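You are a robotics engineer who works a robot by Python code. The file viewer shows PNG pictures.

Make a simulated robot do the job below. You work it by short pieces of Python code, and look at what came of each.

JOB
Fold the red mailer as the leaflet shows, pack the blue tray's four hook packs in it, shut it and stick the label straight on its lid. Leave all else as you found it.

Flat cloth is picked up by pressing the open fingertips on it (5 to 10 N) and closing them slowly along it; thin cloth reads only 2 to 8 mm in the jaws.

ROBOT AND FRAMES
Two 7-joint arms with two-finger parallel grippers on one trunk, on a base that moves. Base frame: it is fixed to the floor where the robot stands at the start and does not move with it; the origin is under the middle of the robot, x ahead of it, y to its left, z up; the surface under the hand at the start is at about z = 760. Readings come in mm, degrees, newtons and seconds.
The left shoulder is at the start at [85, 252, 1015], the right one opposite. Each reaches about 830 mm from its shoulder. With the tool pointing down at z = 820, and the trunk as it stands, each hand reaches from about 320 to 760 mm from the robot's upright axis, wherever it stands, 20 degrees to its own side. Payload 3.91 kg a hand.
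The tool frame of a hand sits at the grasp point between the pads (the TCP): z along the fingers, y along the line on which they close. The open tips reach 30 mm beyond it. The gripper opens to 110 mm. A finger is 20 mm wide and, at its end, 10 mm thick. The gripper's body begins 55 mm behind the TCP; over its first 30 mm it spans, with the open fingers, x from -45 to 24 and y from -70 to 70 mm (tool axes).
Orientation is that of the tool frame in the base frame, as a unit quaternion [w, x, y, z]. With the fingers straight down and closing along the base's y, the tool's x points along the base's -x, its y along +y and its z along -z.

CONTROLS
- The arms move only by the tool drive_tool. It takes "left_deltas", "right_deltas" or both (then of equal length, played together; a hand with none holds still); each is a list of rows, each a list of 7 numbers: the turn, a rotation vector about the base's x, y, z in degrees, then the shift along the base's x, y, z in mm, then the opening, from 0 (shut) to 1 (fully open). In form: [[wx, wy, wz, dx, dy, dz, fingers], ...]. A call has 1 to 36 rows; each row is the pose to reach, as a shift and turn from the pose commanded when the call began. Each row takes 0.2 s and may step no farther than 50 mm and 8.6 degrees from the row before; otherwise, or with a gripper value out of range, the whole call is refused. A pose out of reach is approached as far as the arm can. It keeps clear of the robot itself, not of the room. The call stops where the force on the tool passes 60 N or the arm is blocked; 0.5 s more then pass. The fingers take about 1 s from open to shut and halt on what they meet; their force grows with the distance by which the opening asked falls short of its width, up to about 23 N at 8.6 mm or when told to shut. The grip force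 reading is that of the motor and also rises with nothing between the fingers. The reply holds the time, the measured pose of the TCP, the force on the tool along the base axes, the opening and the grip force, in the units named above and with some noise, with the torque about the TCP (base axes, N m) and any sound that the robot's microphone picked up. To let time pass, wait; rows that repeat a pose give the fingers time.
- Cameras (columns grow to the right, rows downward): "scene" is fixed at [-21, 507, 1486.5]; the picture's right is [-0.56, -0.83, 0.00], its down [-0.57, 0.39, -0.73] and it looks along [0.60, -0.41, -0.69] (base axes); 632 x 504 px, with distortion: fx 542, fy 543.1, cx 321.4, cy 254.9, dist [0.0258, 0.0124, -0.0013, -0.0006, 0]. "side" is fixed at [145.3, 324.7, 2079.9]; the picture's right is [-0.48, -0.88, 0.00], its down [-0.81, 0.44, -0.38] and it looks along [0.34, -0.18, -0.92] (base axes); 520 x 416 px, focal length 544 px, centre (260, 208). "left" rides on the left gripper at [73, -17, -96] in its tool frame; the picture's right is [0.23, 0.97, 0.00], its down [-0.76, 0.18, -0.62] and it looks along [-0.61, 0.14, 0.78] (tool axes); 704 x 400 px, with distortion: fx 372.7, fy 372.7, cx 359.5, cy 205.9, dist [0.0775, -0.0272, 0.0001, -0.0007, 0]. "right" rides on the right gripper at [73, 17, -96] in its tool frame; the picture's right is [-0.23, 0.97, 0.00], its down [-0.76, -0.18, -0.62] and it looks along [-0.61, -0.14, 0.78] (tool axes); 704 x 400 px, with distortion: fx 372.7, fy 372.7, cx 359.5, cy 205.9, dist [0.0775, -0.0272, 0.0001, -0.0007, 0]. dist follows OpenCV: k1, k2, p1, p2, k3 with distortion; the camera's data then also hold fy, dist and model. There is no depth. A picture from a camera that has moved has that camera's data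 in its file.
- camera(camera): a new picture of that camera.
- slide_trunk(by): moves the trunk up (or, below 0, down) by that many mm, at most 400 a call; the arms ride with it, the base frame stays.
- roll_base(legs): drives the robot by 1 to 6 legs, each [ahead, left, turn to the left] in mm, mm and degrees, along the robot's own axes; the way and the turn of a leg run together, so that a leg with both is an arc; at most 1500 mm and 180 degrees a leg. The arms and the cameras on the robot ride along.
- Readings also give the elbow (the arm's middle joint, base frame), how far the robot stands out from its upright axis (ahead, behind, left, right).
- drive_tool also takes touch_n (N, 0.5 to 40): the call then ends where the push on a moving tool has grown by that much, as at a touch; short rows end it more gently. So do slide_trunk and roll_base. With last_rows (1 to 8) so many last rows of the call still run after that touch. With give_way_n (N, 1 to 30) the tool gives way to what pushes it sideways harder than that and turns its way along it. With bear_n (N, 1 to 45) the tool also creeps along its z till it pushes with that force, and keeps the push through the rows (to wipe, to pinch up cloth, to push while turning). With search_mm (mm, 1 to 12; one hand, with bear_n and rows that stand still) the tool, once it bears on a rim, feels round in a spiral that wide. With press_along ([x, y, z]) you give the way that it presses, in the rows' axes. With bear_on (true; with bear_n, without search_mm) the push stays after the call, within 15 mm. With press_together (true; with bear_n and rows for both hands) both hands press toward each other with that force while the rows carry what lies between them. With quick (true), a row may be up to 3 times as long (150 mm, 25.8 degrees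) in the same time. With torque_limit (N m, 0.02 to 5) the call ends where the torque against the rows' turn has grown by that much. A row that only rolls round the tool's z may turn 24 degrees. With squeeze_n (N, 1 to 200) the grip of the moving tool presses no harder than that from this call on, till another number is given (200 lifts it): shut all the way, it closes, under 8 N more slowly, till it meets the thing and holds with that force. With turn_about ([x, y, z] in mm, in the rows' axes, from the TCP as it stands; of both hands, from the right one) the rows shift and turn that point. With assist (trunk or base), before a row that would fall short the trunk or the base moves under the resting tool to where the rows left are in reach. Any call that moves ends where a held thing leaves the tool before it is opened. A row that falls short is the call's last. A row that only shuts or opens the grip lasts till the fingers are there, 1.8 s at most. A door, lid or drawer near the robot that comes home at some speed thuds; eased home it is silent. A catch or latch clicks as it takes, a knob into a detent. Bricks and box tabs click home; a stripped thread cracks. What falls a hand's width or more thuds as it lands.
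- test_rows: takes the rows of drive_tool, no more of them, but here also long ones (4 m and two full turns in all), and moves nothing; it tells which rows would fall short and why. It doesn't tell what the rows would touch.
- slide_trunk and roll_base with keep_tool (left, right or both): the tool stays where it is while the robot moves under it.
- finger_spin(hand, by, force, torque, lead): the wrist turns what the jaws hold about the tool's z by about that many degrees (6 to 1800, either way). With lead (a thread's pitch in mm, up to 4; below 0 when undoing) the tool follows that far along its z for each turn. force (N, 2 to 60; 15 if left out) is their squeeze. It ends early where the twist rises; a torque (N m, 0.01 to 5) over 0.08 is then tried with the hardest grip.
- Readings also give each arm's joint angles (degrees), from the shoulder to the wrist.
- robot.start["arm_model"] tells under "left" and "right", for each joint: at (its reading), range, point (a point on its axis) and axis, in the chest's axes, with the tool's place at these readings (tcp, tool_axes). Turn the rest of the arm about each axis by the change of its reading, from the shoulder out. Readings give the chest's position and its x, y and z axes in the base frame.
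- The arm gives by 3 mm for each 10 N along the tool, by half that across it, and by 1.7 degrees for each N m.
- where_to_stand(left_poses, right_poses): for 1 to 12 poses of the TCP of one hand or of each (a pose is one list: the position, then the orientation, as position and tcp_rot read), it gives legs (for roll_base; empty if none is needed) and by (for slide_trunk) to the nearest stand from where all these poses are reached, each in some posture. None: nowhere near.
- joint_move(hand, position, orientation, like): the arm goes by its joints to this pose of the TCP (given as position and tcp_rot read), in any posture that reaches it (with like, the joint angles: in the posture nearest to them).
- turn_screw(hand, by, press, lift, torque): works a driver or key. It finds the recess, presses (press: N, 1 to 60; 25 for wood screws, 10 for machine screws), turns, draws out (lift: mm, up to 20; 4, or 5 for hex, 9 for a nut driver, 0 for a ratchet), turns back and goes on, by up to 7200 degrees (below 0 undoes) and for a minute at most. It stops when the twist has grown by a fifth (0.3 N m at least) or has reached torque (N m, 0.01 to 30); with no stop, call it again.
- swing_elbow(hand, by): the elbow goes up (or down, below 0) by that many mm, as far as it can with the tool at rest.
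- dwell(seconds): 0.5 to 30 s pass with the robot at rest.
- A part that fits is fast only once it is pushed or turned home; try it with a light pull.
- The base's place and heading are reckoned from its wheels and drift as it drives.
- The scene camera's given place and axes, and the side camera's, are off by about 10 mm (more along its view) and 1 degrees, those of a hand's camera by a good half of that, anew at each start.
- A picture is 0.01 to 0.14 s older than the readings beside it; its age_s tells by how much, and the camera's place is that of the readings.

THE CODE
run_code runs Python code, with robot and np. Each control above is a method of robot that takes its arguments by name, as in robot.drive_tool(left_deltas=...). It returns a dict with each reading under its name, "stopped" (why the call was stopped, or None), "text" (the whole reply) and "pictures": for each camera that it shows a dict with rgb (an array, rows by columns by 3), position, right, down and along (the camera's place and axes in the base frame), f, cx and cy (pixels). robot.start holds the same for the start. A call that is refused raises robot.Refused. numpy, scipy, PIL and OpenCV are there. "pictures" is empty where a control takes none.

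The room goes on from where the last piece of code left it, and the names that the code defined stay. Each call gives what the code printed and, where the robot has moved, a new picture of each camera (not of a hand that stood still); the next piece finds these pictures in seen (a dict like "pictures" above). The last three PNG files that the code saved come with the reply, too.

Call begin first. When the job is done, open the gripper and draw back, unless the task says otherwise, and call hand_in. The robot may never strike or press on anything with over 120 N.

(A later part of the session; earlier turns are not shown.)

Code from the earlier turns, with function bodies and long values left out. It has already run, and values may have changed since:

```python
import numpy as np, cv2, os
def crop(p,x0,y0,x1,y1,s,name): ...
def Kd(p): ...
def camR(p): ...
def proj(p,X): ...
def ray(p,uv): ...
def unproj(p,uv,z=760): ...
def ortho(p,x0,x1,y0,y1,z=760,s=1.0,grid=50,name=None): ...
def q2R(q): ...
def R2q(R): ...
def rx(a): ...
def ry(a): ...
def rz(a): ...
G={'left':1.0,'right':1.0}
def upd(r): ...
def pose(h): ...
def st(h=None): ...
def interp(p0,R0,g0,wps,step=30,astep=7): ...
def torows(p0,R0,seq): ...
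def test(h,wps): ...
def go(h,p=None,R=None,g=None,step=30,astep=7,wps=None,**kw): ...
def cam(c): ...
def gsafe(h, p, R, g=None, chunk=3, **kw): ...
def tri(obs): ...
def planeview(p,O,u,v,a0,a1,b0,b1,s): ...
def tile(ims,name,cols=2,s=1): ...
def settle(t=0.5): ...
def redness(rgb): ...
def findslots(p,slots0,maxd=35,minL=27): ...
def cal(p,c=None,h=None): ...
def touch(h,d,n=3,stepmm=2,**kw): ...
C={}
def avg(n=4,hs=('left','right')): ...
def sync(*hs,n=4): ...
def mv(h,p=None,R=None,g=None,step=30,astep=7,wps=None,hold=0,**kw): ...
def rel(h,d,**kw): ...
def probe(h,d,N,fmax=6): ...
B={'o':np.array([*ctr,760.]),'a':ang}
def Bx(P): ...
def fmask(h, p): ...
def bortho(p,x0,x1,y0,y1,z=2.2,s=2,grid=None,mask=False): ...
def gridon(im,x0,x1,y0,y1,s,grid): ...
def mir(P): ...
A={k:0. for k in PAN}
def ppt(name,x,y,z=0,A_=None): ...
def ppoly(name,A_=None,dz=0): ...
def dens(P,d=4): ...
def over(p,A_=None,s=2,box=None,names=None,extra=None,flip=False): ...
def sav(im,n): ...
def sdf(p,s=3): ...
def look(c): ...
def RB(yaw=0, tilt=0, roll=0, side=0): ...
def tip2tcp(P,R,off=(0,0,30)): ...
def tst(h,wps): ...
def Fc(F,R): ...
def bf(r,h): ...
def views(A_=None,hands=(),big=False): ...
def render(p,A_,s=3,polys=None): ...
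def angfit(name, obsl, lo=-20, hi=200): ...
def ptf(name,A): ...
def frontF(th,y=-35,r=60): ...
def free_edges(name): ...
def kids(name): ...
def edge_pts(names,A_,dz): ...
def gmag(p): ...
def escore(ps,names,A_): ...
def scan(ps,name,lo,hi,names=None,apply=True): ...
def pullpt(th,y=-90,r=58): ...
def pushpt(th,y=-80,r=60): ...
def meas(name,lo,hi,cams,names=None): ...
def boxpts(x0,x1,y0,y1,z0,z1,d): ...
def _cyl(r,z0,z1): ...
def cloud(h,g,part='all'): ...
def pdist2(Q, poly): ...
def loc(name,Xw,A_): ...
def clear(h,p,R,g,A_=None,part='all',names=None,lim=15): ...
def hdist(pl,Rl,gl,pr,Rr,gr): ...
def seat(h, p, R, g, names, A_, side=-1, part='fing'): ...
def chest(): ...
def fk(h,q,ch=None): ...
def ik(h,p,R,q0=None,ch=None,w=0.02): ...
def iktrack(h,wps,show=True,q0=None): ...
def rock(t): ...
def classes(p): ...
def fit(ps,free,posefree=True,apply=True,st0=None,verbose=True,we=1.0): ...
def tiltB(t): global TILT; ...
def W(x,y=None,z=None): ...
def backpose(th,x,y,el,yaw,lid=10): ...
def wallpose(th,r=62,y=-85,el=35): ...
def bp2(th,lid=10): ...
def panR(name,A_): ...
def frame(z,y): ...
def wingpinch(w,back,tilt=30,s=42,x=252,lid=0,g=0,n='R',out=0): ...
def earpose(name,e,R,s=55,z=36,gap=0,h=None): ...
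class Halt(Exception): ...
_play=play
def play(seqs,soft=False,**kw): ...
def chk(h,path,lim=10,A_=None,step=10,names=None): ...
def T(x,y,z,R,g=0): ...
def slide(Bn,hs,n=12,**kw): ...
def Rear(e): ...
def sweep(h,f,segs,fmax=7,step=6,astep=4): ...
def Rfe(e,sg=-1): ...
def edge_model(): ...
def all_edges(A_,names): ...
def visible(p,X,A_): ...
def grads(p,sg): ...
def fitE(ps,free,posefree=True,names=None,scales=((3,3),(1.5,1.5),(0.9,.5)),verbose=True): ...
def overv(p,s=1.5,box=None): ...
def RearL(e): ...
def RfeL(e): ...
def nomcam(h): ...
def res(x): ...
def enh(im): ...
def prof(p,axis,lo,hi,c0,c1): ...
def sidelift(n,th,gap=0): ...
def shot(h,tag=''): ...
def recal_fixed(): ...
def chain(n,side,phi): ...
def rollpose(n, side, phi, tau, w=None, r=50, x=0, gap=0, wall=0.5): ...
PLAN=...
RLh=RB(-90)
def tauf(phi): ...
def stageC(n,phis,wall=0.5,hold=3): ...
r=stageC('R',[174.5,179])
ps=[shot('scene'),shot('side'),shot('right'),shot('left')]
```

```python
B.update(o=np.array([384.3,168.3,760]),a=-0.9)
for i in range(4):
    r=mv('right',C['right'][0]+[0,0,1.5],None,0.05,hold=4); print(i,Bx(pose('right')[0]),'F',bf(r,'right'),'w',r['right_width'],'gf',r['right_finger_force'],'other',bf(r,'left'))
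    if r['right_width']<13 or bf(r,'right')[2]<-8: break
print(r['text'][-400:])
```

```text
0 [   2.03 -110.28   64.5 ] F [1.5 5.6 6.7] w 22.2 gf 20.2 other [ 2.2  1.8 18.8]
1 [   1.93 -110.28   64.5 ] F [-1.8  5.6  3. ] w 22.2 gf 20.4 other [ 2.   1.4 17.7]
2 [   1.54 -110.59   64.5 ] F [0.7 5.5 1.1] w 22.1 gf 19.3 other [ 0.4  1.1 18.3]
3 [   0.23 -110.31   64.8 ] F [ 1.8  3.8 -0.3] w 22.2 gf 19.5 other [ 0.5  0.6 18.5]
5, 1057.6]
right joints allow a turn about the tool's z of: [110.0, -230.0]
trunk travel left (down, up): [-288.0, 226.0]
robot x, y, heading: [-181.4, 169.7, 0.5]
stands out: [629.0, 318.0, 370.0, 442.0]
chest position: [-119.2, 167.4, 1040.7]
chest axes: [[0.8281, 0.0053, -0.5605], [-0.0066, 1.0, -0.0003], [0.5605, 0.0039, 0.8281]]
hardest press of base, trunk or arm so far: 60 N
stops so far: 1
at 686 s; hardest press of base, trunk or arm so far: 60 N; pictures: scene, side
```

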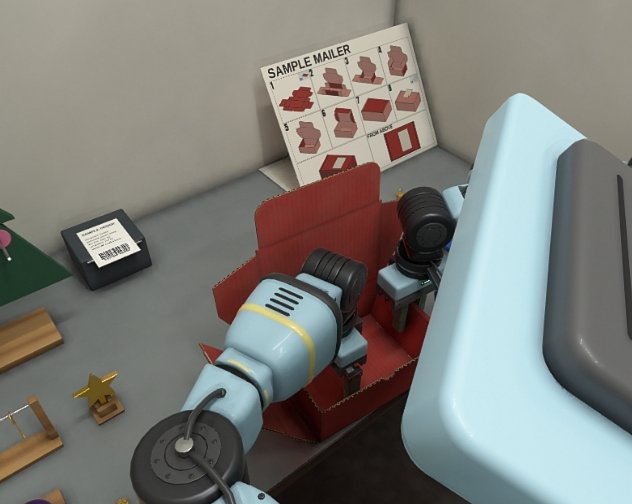

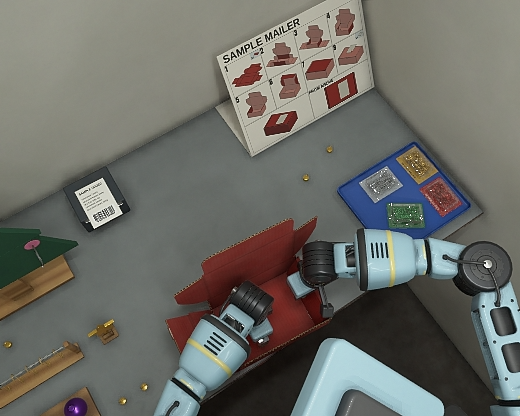

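```python
def strad(n,w,z,yo=119.3,x=0,tau=0):
    sg=1 if n=='L' else -1; R=RB(0,side=-sg*tau); return (tip2tcp(W(x,sg*yo,z),R,(0,sg*w/2,30)),R,w/110)
seq=[strad('R',27,35)]*3+[strad('R',31,26)]*2+[strad('R',35,17)]*2+[strad('R',35,11),strad('R',35,7)]+[strad('R',35,7)]*3
r=play({'right':seq}); print(Bx(pose('right')[0]),'F',bf(r,'right'),'w',r['right_width'],'gf',r['right_finger_force'])
for w in (30,25,20,15,10):
    r=play({'right':[strad('R',w,7)]*5}); print(w,Bx(pose('right')[0]),'F',bf(r,'right'),'w',r['right_width'],'gf',r['right_finger_force'],'other',bf(r,'left'))
    if r['right_width']>w+9: break
```

```text
[   1.21 -102.59   38.1 ] F [ 0.1 -4.4  3.9] w 36.4 gf 2.8
30 [   0.24 -104.51   38.5 ] F [ 0.4 -3.3  2.4] w 32.4 gf 6.7 other [ 1.9  2.  18.4]
25 [   2.26 -105.98   37.8 ] F [-1.2 -0.7  2.3] w 28.9 gf 11.0 other [ 1.6  1.8 18.1]
20 [   0.6 -108.2   38.3] F [1.3 1.2 2.5] w 24.8 gf 13.8 other [-0.1  1.3 19.1]
15 [   1.54 -110.59   37.9 ] F [1.7 2.6 2.6] w 20.9 gf 12.7 other [ 1.6  1.4 18.9]
10 [   0.58 -113.3    39.6 ] F [-1.2  0.4  3.2] w 14.5 gf 13.9 other [ 1.3  2.  18.1]
at 694 s; hardest press of base, trunk or arm so far: 60 N; pictures: scene, right, side
```

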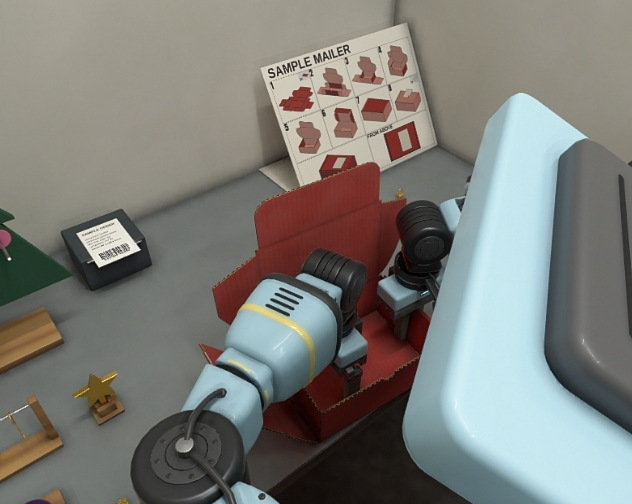

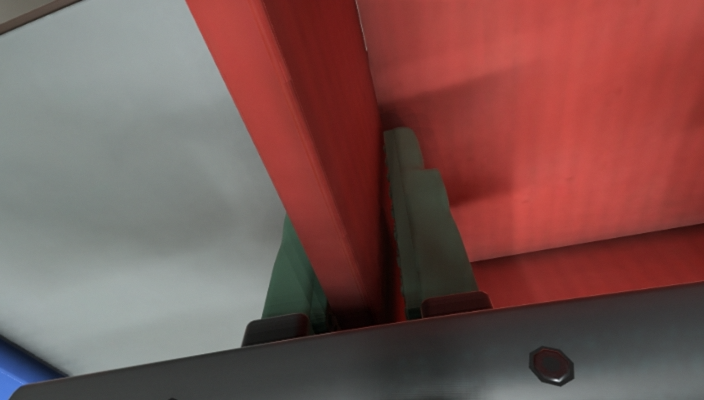

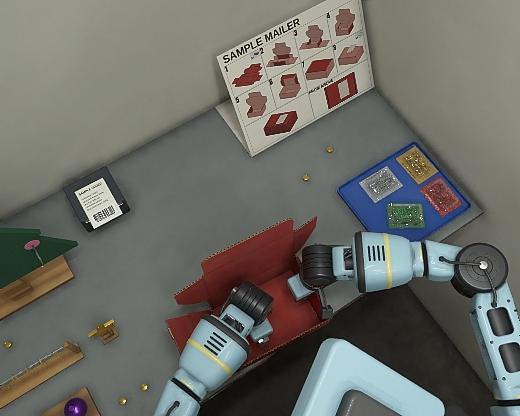

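```python
p,R,g=strad('R',10,7.5)
r=play({'right':[(p,R,0.05)]*5}); print(Bx(pose('right')[0]),'F',bf(r,'right'),'w',r['right_width'],'gf',r['right_finger_force'])
print(r['text'][-600:])
r=play({'right':[(p,R,0.0)]*5}); print(Bx(pose('right')[0]),'F',bf(r,'right'),'w',r['right_width'],'gf',r['right_finger_force']); print([k for k in r.keys()])
```

```text
[   1.12 -115.9    38.  ] F [-0.5 -3.2  2.7] w 9.5 gf 10.2
ce: [-1.38, -3.3, 2.64]
right_wrist_torque: [-0.06, -0.01, -0.02]
right_width: 9.5
right_finger_force: 10.2
right_joint angles: [128.1, 25.4, -103.0, 87.2, 94.3, -78.9, 62.4]
right_elbow: [211.9, -196.3, 1044.7]
right joints allow a turn about the tool's z of: [110.0, -230.0]
trunk travel left (down, up): [-288.0, 226.0]
robot x, y, heading: [-181.4, 169.7, 0.5]
stands out: [629.0, 318.0, 370.0, 441.0]
chest position: [-118.8, 168.6, 1040.9]
chest axes: [[0.8285, 0.0055, -0.5599], [-0.0065, 1.0, 0.0001], [0.5599, 0.0036, 0.8285]]
hardest press of base, trunk or arm so far: 60 N
stops so far: 1
[   1.12 -115.8    37.9 ] F [-0.5 -2.7  1.7] w 9.3 gf 22.9
['stopped', 'text', 'time', 'left_position', 'left_tcp_rot', 'left_force', 'left_mean force', 'left_wrist_torque', 'left_width', 'left_finger_force', 'left_joint angles', 'left_elbow', 'right_position', 'right_tcp_rot', 'right_force', 'right_mean force', 'right_wrist_torque', 'right_width', 'right_finger_force', 'right_joint angles', 'right_elbow', "right joints allow a turn about the tool's z of", 'trunk travel left (down, up)', 'robot x, y, heading', 'stands out', 'chest position', 'chest axes', 'hardest press of base, trunk or arm so far', 'stops so far', 'pictures']
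at 697 s; hardest press of base, trunk or arm so far: 60 N; pictures: scene, right, side
```

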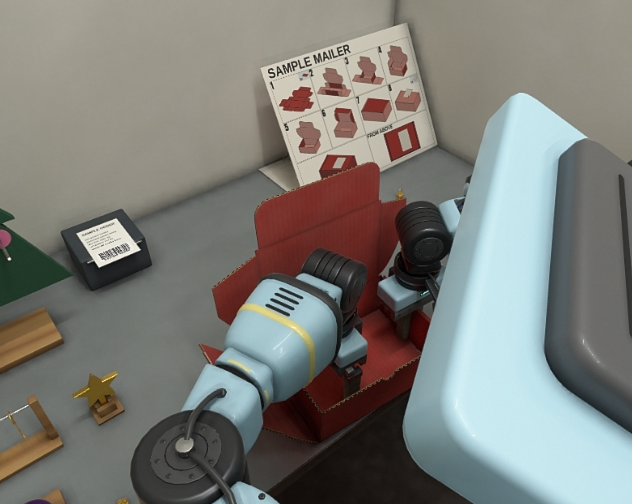

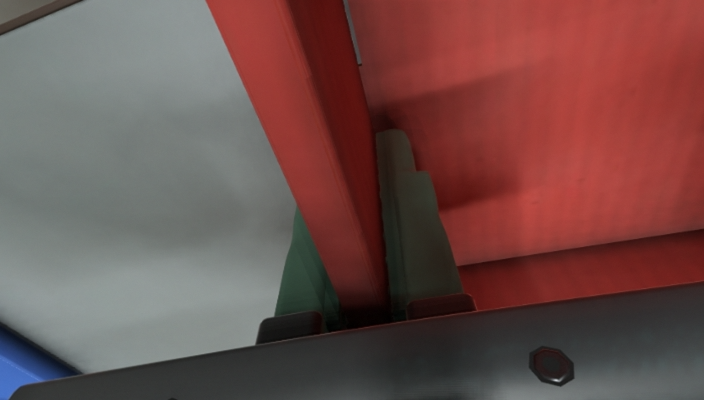

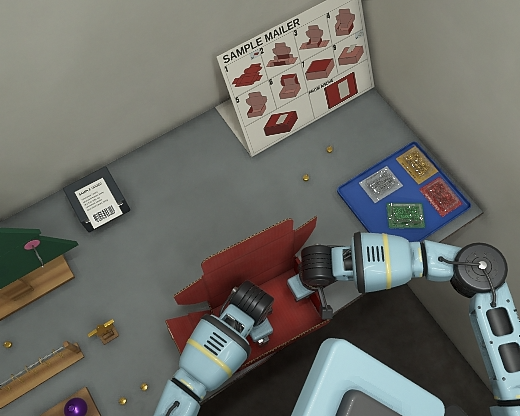

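```python
BASEKEYS=set(r.keys())
_play0=_play
def _play(seqs,**kw):
    r=_play0(seqs,**kw); ex={k:v for k,v in r.items() if k not in BASEKEYS and 'allow a turn' not in k and 'mean force' not in k}
    if ex: print('EXTRA',ex)
    return r
ims=[]
for w in (14,20,30):
    r=play({'right':[(p,R,w/110)]*5}); print(w,'F',bf(r,'right'),'w',r['right_width'],'gf',r['right_finger_force']); ims.append(shot('right')['rgb'][:340,160:560])
tile(ims,'a.png',cols=3,s=1.2)
```

```text
>> heard: click, click
EXTRA {'heard': 'click, click'}
14 F [-0.3  0.7  0.2] w 14.0 gf 0.1
20 F [ 0.  -0.2 -0.5] w 20.2 gf 0.1
30 F [ 0.1 -0.6 -0.4] w 30.2 gf 0.2
at 701 s; hardest press of base, trunk or arm so far: 60 N; pictures: scene, right, side, a.png
```

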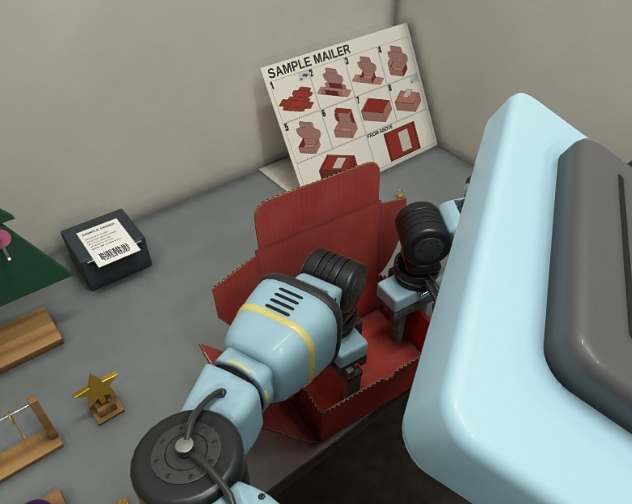

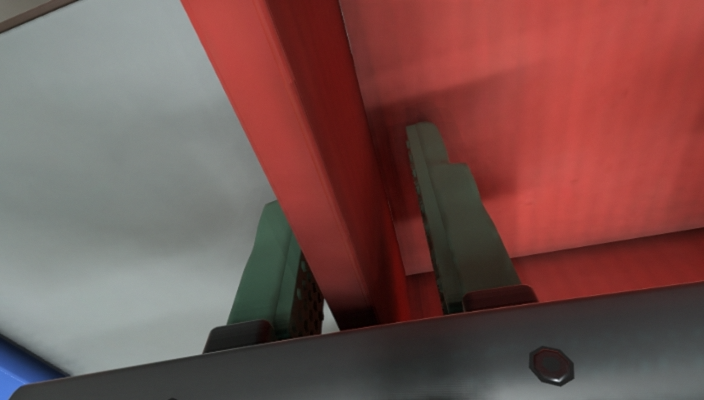

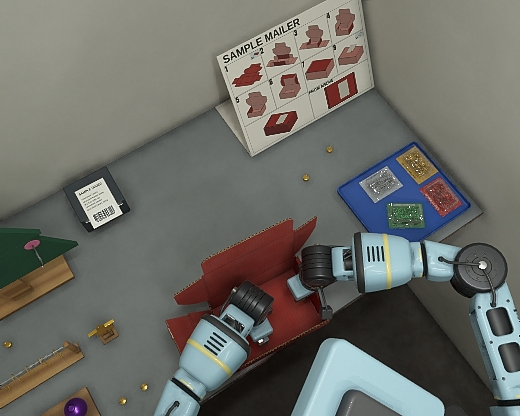

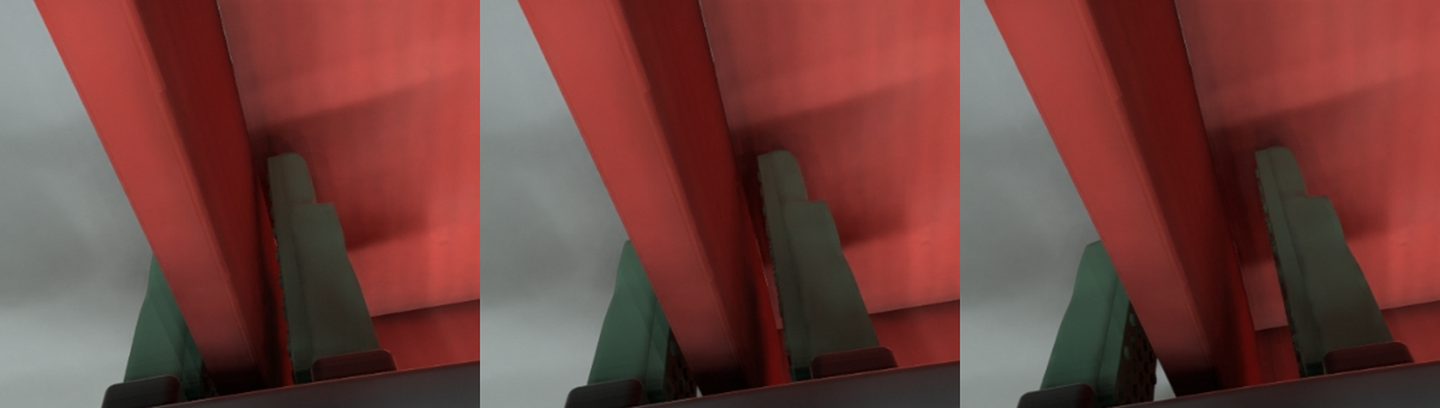

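```python
A.update(sideR=88,spR=90,inR=90,beR=90,feR=90,back=85)
mv('right',p+[0,0,100],R,.3,step=20); mv('right',*T(-10,-125,130,RB(70),.9),hold=3)
ps=[shot('right'),shot('scene'),shot('side')]; fitE(ps,['sideR','back','front']); a=overv(ps[0],1)
rel('left',[0,0,14],step=6)
path=[T(-2,45,25,RLh,.85),T(-2,45,150,RLh,.85),T(-30,150,170,RB(-45),.58),T(-20,260,165,RB(0,0,side=-20),.58)]
chk('left',path); mv('left',wps=path)
RRh=RB(90); path=[T(-2,-45,110,RRh,.85),T(-2,-45,25,RRh,.85),T(-2,-45,10,RRh,.85)]
chk('right',path); mv('right',wps=path,step=20,hold=3); sync(); mv('right',W(-2,-45,21),RRh,.85,step=2,hold=3); st('right')
ps=[shot('left'),shot('scene'),shot('side')]; fitE(ps,['sideL','back','front','feL','beL']); tile([a,overv(ps[0],1)],'b.png')
PLAN[0]=(A['sideL'],0,50,64); PLAN[1]=(59,5,47,64)
p,R,g=rollpose('L',*PLAN[0],gap=10)
path=[(p+rz(B['a'])@[0,35,35],RB(0,0,side=-42),.58),(p+rz(B['a'])@[0,10,0],R,g),(p,R,g)]
chk('left',path); arc=[rollpose('L',*q) for q in PLAN[::3]]+[strad('L',30,7)]; iktrack('left',path+arc); r=tst('left',path+arc)
```

```text
fitE 589 o [380.6 168.8 760. ] a -1.1 {'sideR': 89.2, 'back': 85.0, 'front': 87.5}
clear {}
clear {'base': (7.6, 19)}
right p [379.4 124.3 794. ] z [ 0.  0. -1.] y [-1.    0.02 -0.  ] F [1.8, -2.1, 26.6] T [-0.12, 0.34, 0.05] w 94.0 gf 0.2 J [123.0, 15.5, -97.7, 81.0, 90.5, -81.9, -23.2] el [225.2, -142.5, 1027.3]
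t 719.6 stopped None
fitE 699 o [382.8 168.8 760. ] a -0.9 {'sideL': 53.5, 'back': 85.8, 'front': 87.9, 'feL': 90.5, 'beL': 87.8}
clear {'inL': (8.7, 13)}
  q [113.  57. -74.  82. 122. -80.  21.] err 0.0 elbow [  97.  683. 1002.] wrist [ 389.  589. 1028.]
  q [106.  56. -73.  81. 127. -73.  16.] err 0.0 elbow [ 96. 679. 976.] wrist [389. 583. 974.]
  q [106.  55. -73.  82. 127. -72.  17.] err 0.0 elbow [ 99. 677. 976.] wrist [389. 573. 974.]
  q [106.  55. -73.  83. 126. -72.  18.] err 0.0 elbow [101. 676. 977.] wrist [389. 565. 980.]
  q [115.  49. -76.  90. 118. -71.  35.] err 0.0 elbow [ 133.  651. 1003.] wrist [ 388.  479. 1037.]
  q [119.  38. -82.  91. 107. -70.  48.] err 0.0 elbow [ 172.  604. 1016.] wrist [ 386.  384. 1041.]
  q [124.  30. -90.  89.  99. -77.  56.] err 0.0 elbow [ 195.  564. 1033.] wrist [ 385.  321. 1035.]
  q [125.  27. -95.  87.  94. -81.  59.] err 0.0 elbow [ 205.  543. 1036.] wrist [ 385.  294. 1015.]
  q [124.  23. -98.  85.  91. -82.  60.] err 0.0 elbow [ 211.  525. 1029.] wrist [384. 273. 987.]
every row is in reach
at 720 s; hardest press of base, trunk or arm so far: 60 N; pictures: scene, right, left, side, b.png
```

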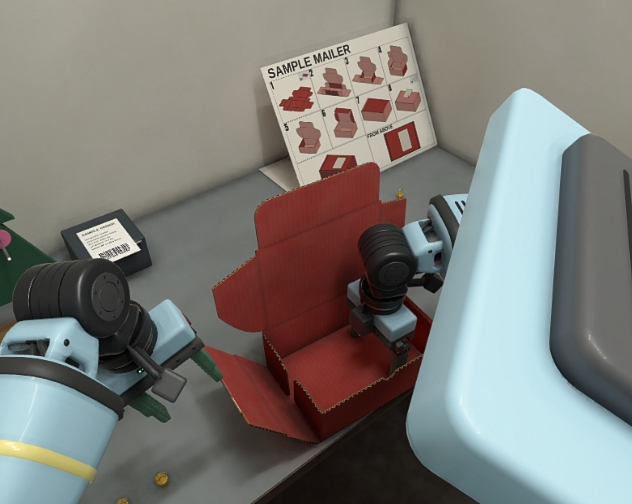

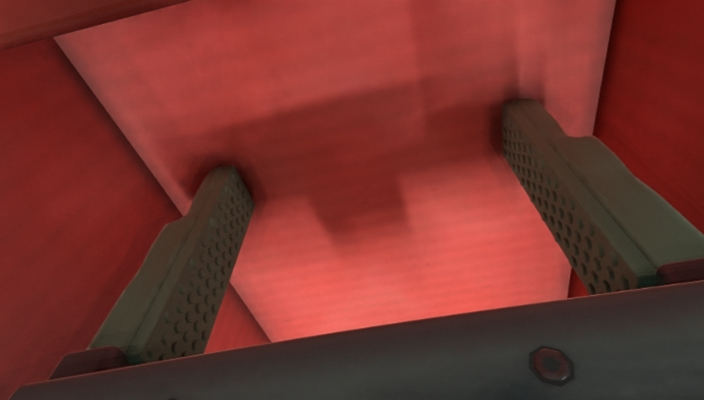

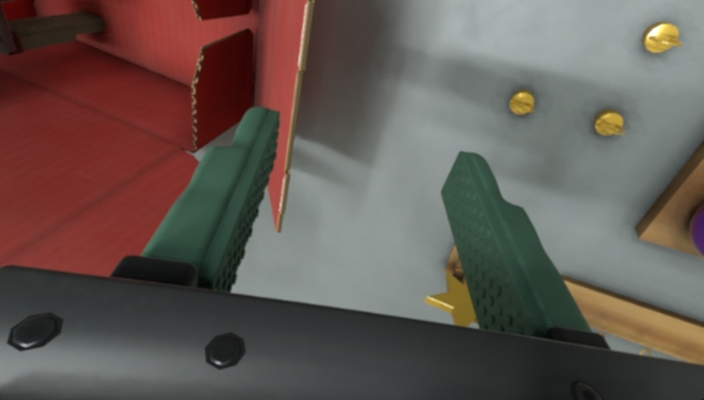

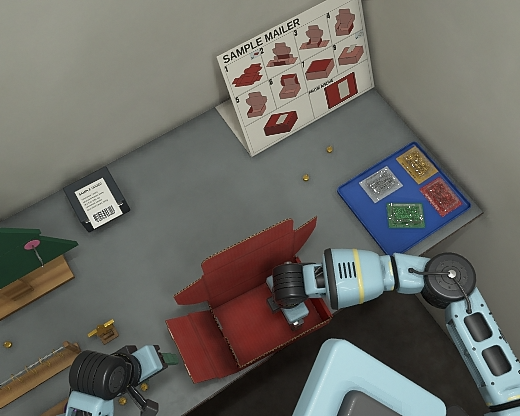

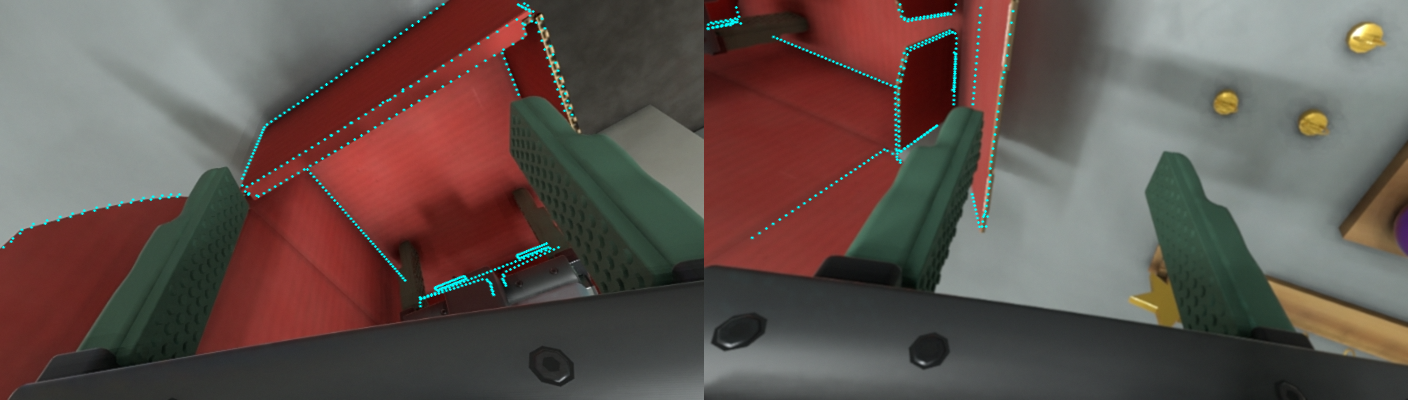

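```python
import inspect
print(A,B)
print(PLAN)
for p in path: print(Bx(p[0]).round(1),p[2])
print(st('left'),st('right'))
```

```text
{'base': 0.0, 'front': 87.9375, 'back': 85.75, 'lid': -0.49999999999999944, 'tuck': 0.5, 'feL': 90.5, 'beL': 87.75, 'sideL': 53.5, 'spL': 0.0, 'inL': -1.25, 'wingL': 0.0, 'feR': 90, 'beR': 90, 'sideR': 89.25, 'spR': 90, 'inR': 90, 'wingR': -13.25} {'o': array([382.8, 168.8, 760. ]), 'a': -0.9}
[(53.5, 0, 50, 64), (59, 5, 47, 64), (64, 10, 45, 64), (76, 20, 42, 64), (88, 30, 40, 64), (90, 45, 36, 64), (90, 60, 32, 64), (90, 75, 27, 66), (90, 90, 20, 66), (90, 105, 16, None), (90, 120, 13, None), (90, 135, 10, None), (90, 150, 6, None), (90, 165, 2, None), (90, 178, 0, None)]
[  0.  293.4 127.1] 0.58
[  0.  268.4  92.1] 0.5818181818181818
[  0.  258.4  92.1] 0.5818181818181818
left p [365.  439.5 954.5] z [-0.01 -0.34 -0.94] y [ 0.01  0.94 -0.34] F [-1.0, 0.2, -0.6] T [-0.01, 0.02, 0.01] w 63.9 gf 0.0 J [127.8, 52.7, -78.7, 91.7, 108.5, -91.8, 40.4] el [118.5, 670.3, 1055.6]
t 719.6 stopped None
right p [379.4 124.3 794. ] z [ 0.  0. -1.] y [-1.    0.02 -0.  ] F [1.8, -2.1, 26.6] T [-0.12, 0.34, 0.05] w 94.0 gf 0.2 J [123.0, 15.5, -97.7, 81.0, 90.5, -81.9, -23.2] el [225.2, -142.5, 1027.3]
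t 719.6 stopped None
None None
at 720 s; hardest press of base, trunk or arm so far: 60 N; pictures: none, as the robot has not moved
```

```python
mv('left',wps=path,step=15); sync('left')
sweep('left',lambda q:rollpose('L',*q),([PLAN[0],PLAN[1],PLAN[2]],[PLAN[3],PLAN[4]],[PLAN[5],PLAN[6]]),step=6,astep=3,fmax=10)
```

```text
(64, 10, 45, 64) F [-0.1 -0.  -0.5] other [ 1.2 -3.2 26.1] Tz 0.04 out 381.0
(88, 30, 40, 64) F [ 0.3  1.9 -1.9] other [ 1.3 -3.6 25.6] Tz 0.01 out 381.0
(90, 60, 32, 64) F [1.1 0.5 2.1] other [ 1.5 -1.9 26. ] Tz -0.01 out 381.0
at 734 s; hardest press of base, trunk or arm so far: 60 N; pictures: scene, left, side
```

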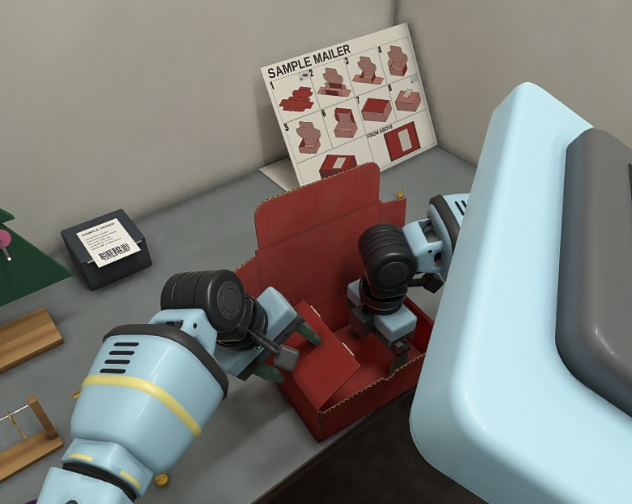

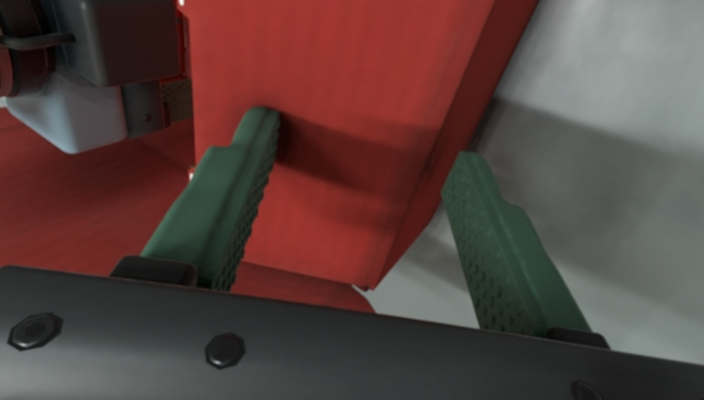

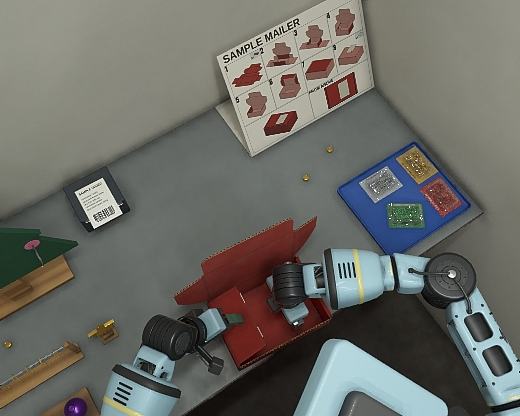

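```python
sweep('left',lambda f:rollpose('L',90,f,tauf(f),64),([68,75,82,90],[97]),step=6,astep=3,fmax=12)
r=stageC('L',[106,116,125])
```

```text
90 F [0.5 0.8 1.6] other [ 1.  -1.6 26.6] Tz 0.04 out 381.0
97 F [-0.6 -0.2  1. ] other [ 1.4 -1.2 26. ] Tz 0.0 out 381.0
125 F [0.2 0.6 2.5] w 51.3 gf 0.9 other [ 0.7 -2.1 25.8]
at 740 s; hardest press of base, trunk or arm so far: 60 N; pictures: scene, left, side
```

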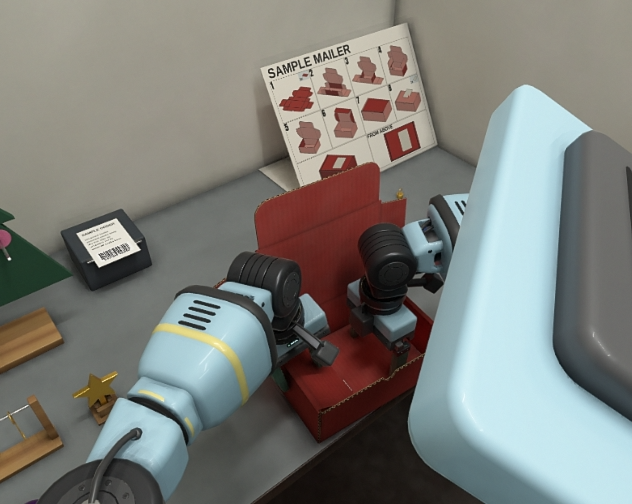

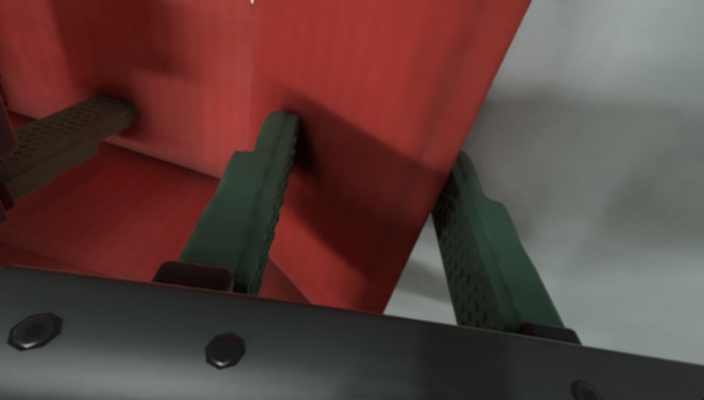

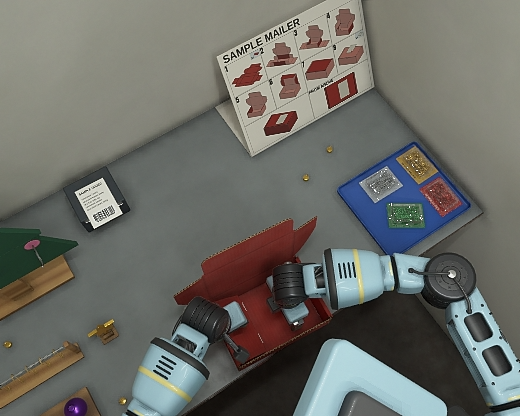

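```python
r=stageC('L',[134,142,149,155])
print(Bx(C['left'][0]),G['left']*110)
print(Bx(strad('L',35,17)[0]))
```

```text
>> stopped in row 9 (left hand): the held thing left the tool; the commanded pose is now the measured one
STOP stopped in row 9 (left hand): the held thing left the tool; the commanded pose is now the measured one
EXTRA {'stopped in row 9 (left hand)': 'the held thing left the tool; the commanded pose is now the measured one'}
Traceback (most recent call last):
  File "code89", line 1, in <module>
    r=stageC('L',[134,142,149,155])
  File "code79", line 8, in stageC
    r=play({h:seq+[seq[-1]]*hold}); o='left' if h=='right' else 'right'
  File "code51", line 6, in play
    if r['stopped'] and not soft and 'touch_n' not in kw: raise Halt(r['stopped'])
                                                          ^^^^^^^^^^^^^^^^^^^^^^^^
Halt: stopped in row 9 (left hand): the held thing left the tool; the commanded pose is now the measured one
at 742 s; hardest press of base, trunk or arm so far: 60 N; pictures: scene, left, side
```

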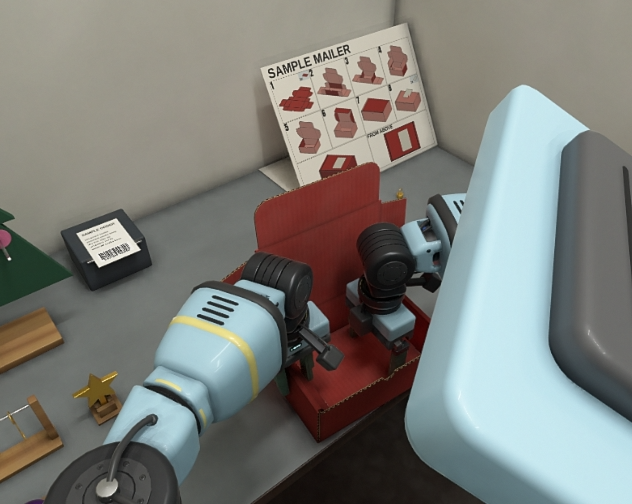

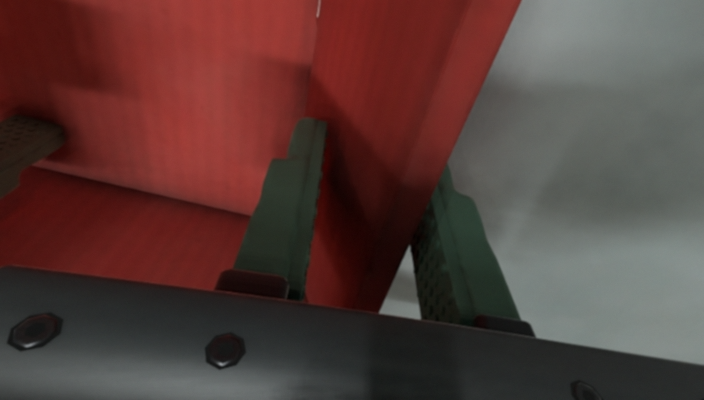

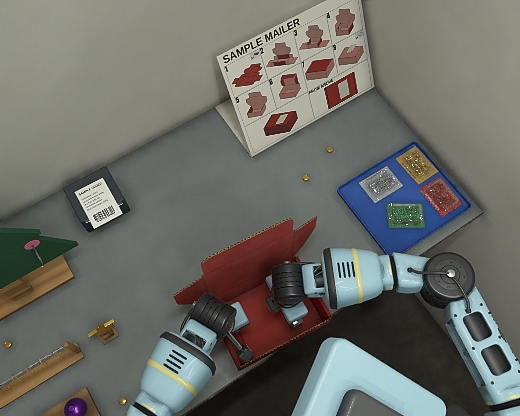

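```python
r=settle(0.6); st('left'); st('right')
print(Bx(C['left'][0]),G['left']*110, Bx(C['right'][0]))
print(Bx(rollpose('L',90,155,tauf(155),None)[0]),rollpose('L',90,155,tauf(155),None)[2]*110)
print(Bx(strad('L',35,17)[0]))
```

```text
left p [387.5 274.5 825. ] z [-0.   -0.09 -1.  ] y [ 0.02  1.   -0.09] F [-0.7, 0.2, 0.5] T [0.0, 0.03, -0.01] w 31.2 gf 2.3 J [124.6, 25.8, -95.0, 85.8, 93.9, -81.3, 58.2] el [209.8, 541.8, 1038.4]
t 742.6 stopped None
right p [380.  123.9 793.8] z [ 0.  0. -1.] y [-1.    0.02  0.  ] F [1.8, 0.2, 2.3] T [0.03, 0.01, -0.02] w 93.8 gf 0.0 J [122.7, 15.3, -97.7, 80.6, 90.3, -81.8, -23.3] el [225.3, -142.8, 1027.5]
t 742.6 stopped None
[  2.94 105.76  65.  ] 31.34461338745963 [ -4.41 -45.03  21.  ]
[  0.   106.22  64.24] 31.34461338745963
[ -0.  101.8  47. ]
at 743 s; hardest press of base, trunk or arm so far: 60 N; pictures: scene, side
```

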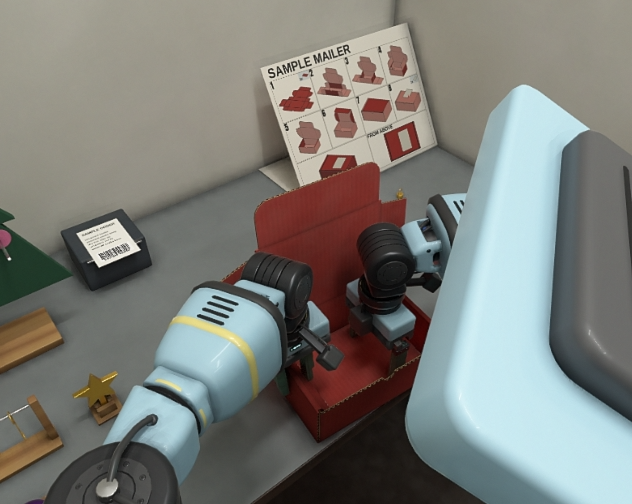

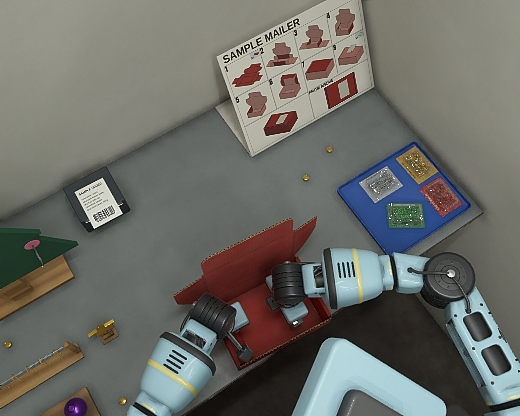

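```python
sync('right'); sync('left')
p=C['right'][0].copy(); r=mv('right',p-[0,0,6.5],C['right'][1],G['right'],step=2,hold=3); print(bf(r,'right'))
for w,z in ((35,17),(35,11),(35,7)):
    r=mv('left',*strad('L',w,z),step=4,astep=2,hold=3,soft=True); print(w,z,'F',bf(r,'left'),'w',r['left_width'],'gf',r['left_finger_force'],'other',bf(r,'right'),r['stopped'])
    if r['stopped'] or abs(bf(r,'left')[2])>12: break
```

```text
[ 1.4  0.5 14.4]
35 17 F [-0.7 -2.1  0.9] w 35.5 gf 0.4 other [ 1.6  1.5 14. ] None
35 11 F [ 0.4 -1.8 -0.3] w 35.5 gf 0.7 other [ 1.8  1.  14.3] None
35 7 F [-0.2 -1.3  1.1] w 35.3 gf 0.6 other [ 1.7  0.3 13.2] None
at 753 s; hardest press of base, trunk or arm so far: 60 N; pictures: scene, left, side
```

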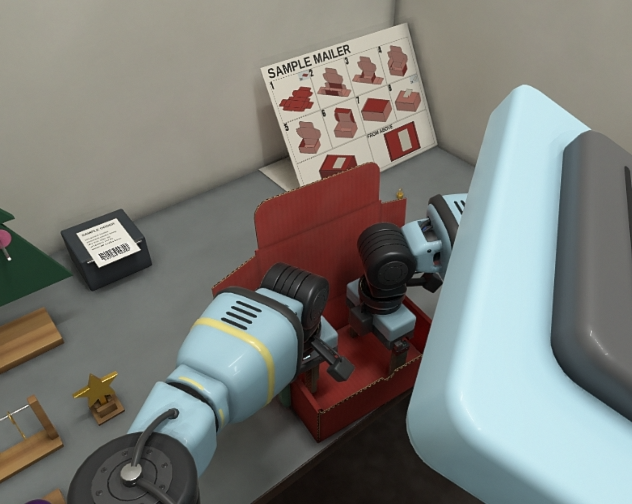

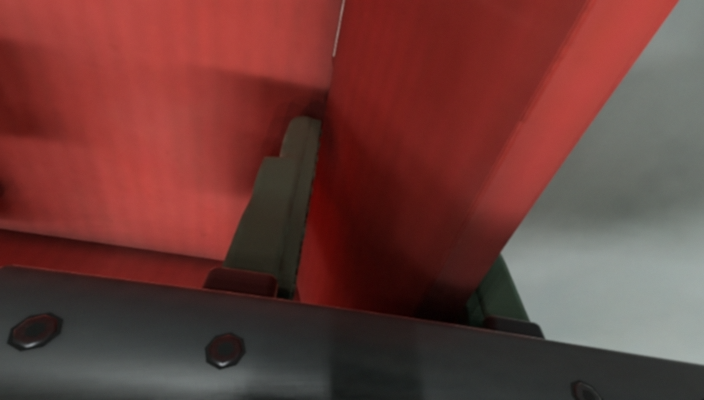

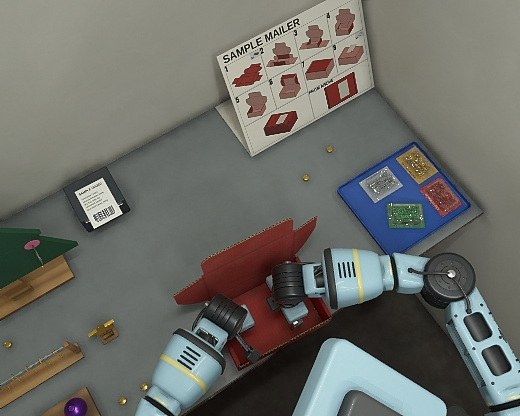

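```python
p=C['right'][0].copy(); r=mv('right',p-[0,0,2.5],C['right'][1],G['right'],step=2,hold=2); print(bf(r,'right'))
for w in (30,25,20,15,10):
    q=strad('L',w,7); r=play({'left':[q]*4},soft=True); print(w,'F',bf(r,'left'),'w',r['left_width'],'gf',r['left_finger_force'],'other',bf(r,'right'),r['stopped'])
    if r['stopped'] or np.linalg.norm(bf(r,'left'))>14: break
```

```text
[-2.5 -1.6 18.8]
30 F [ 2.3 -3.1  0.2] w 32.4 gf 4.0 other [-3.3 -1.  17.9] None
25 F [ 2.2 -4.4  0.2] w 27.7 gf 8.6 other [-2.6 -0.2 18.3] None
20 F [ 1.4 -5.5  1.6] w 24.8 gf 11.6 other [-1.1  0.3 17.6] None
15 F [ 2.2 -7.7  2.5] w 20.7 gf 13.0 other [-1.3  2.  17.6] None
10 F [ 0.9 -5.8  3.8] w 13.2 gf 9.8 other [ 0.1  2.  17.4] None
at 758 s; hardest press of base, trunk or arm so far: 60 N; pictures: scene, left, side
```

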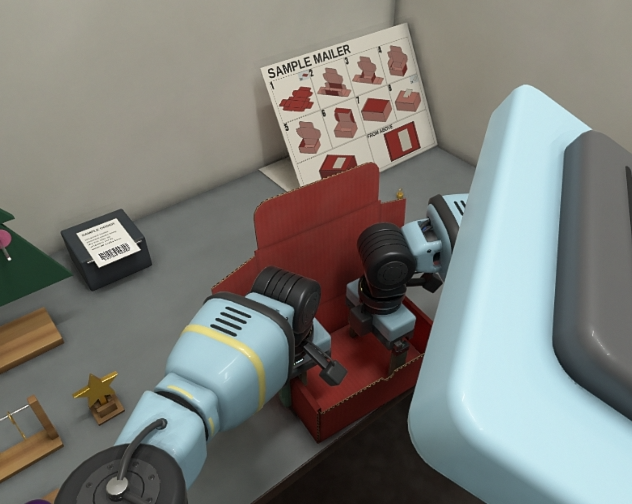

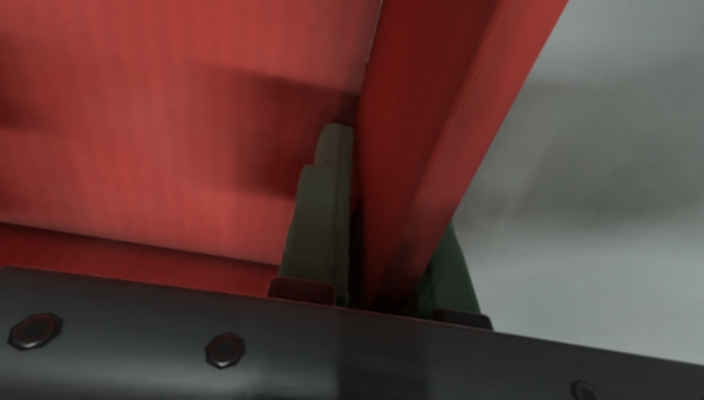

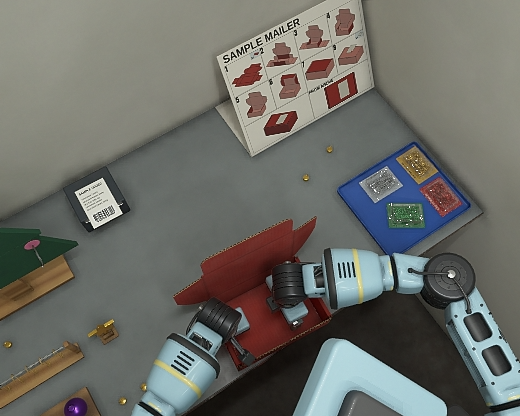

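```python
q=strad('L',10,7,yo=118.8); q=(q[0],q[1],0.05)
r=play({'left':[q]*6},soft=True); print('F',bf(r,'left'),'w',r['left_width'],'gf',r['left_finger_force'],'other',bf(r,'right'),r['stopped'],r.get('heard'))
q=(q[0],q[1],14/110)
r=play({'left':[q]*6},soft=True); print('F',bf(r,'left'),'w',r['left_width'],'gf',r['left_finger_force'],'other',bf(r,'right'),r['stopped'],r.get('heard'))
```

```text
F [-1.   0.7  4.2] w 9.1 gf 10.0 other [ 0.4  1.7 17.8] None None
  >> heard: click, click
EXTRA {'heard': 'click, click'}
F [-0.   0.3 -1.2] w 14.3 gf 0.0 other [-0.1  0.3 17.5] None click, click
at 762 s; hardest press of base, trunk or arm so far: 60 N; pictures: scene, side
```

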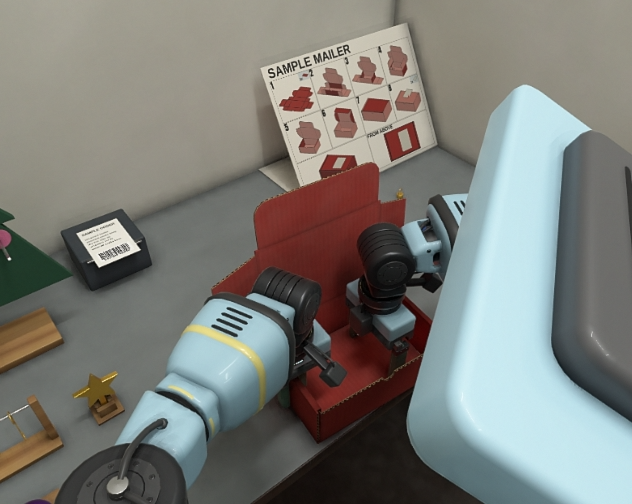

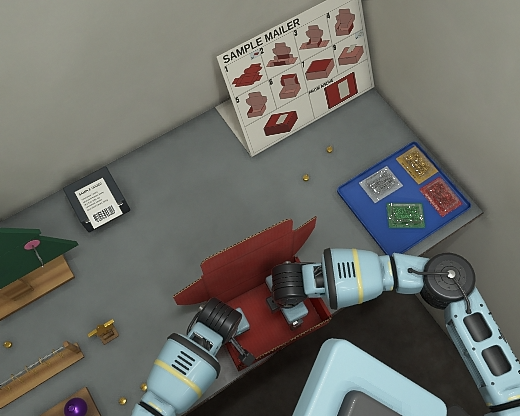

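```python
q=(q[0],q[1],32/110)
r=play({'left':[q]*4}); print(bf(r,'left'),r['left_width'])
A.update(sideL=90,spL=90,inL=90,feL=90,beL=90)
r=mv('left',q[0]+[0,0,100],q[1],q[2],step=20,hold=1); print(bf(r,'left'))
r=mv('left',*T(-30,200,200,RB(0,10,side=-20),0.3),step=30,hold=3); sync('left')
```

```text
[ 0.5  0.4 -0.9] 32.2
[-0.9 -1.3  0.1]
at 768 s; hardest press of base, trunk or arm so far: 60 N; pictures: scene, left, side
```

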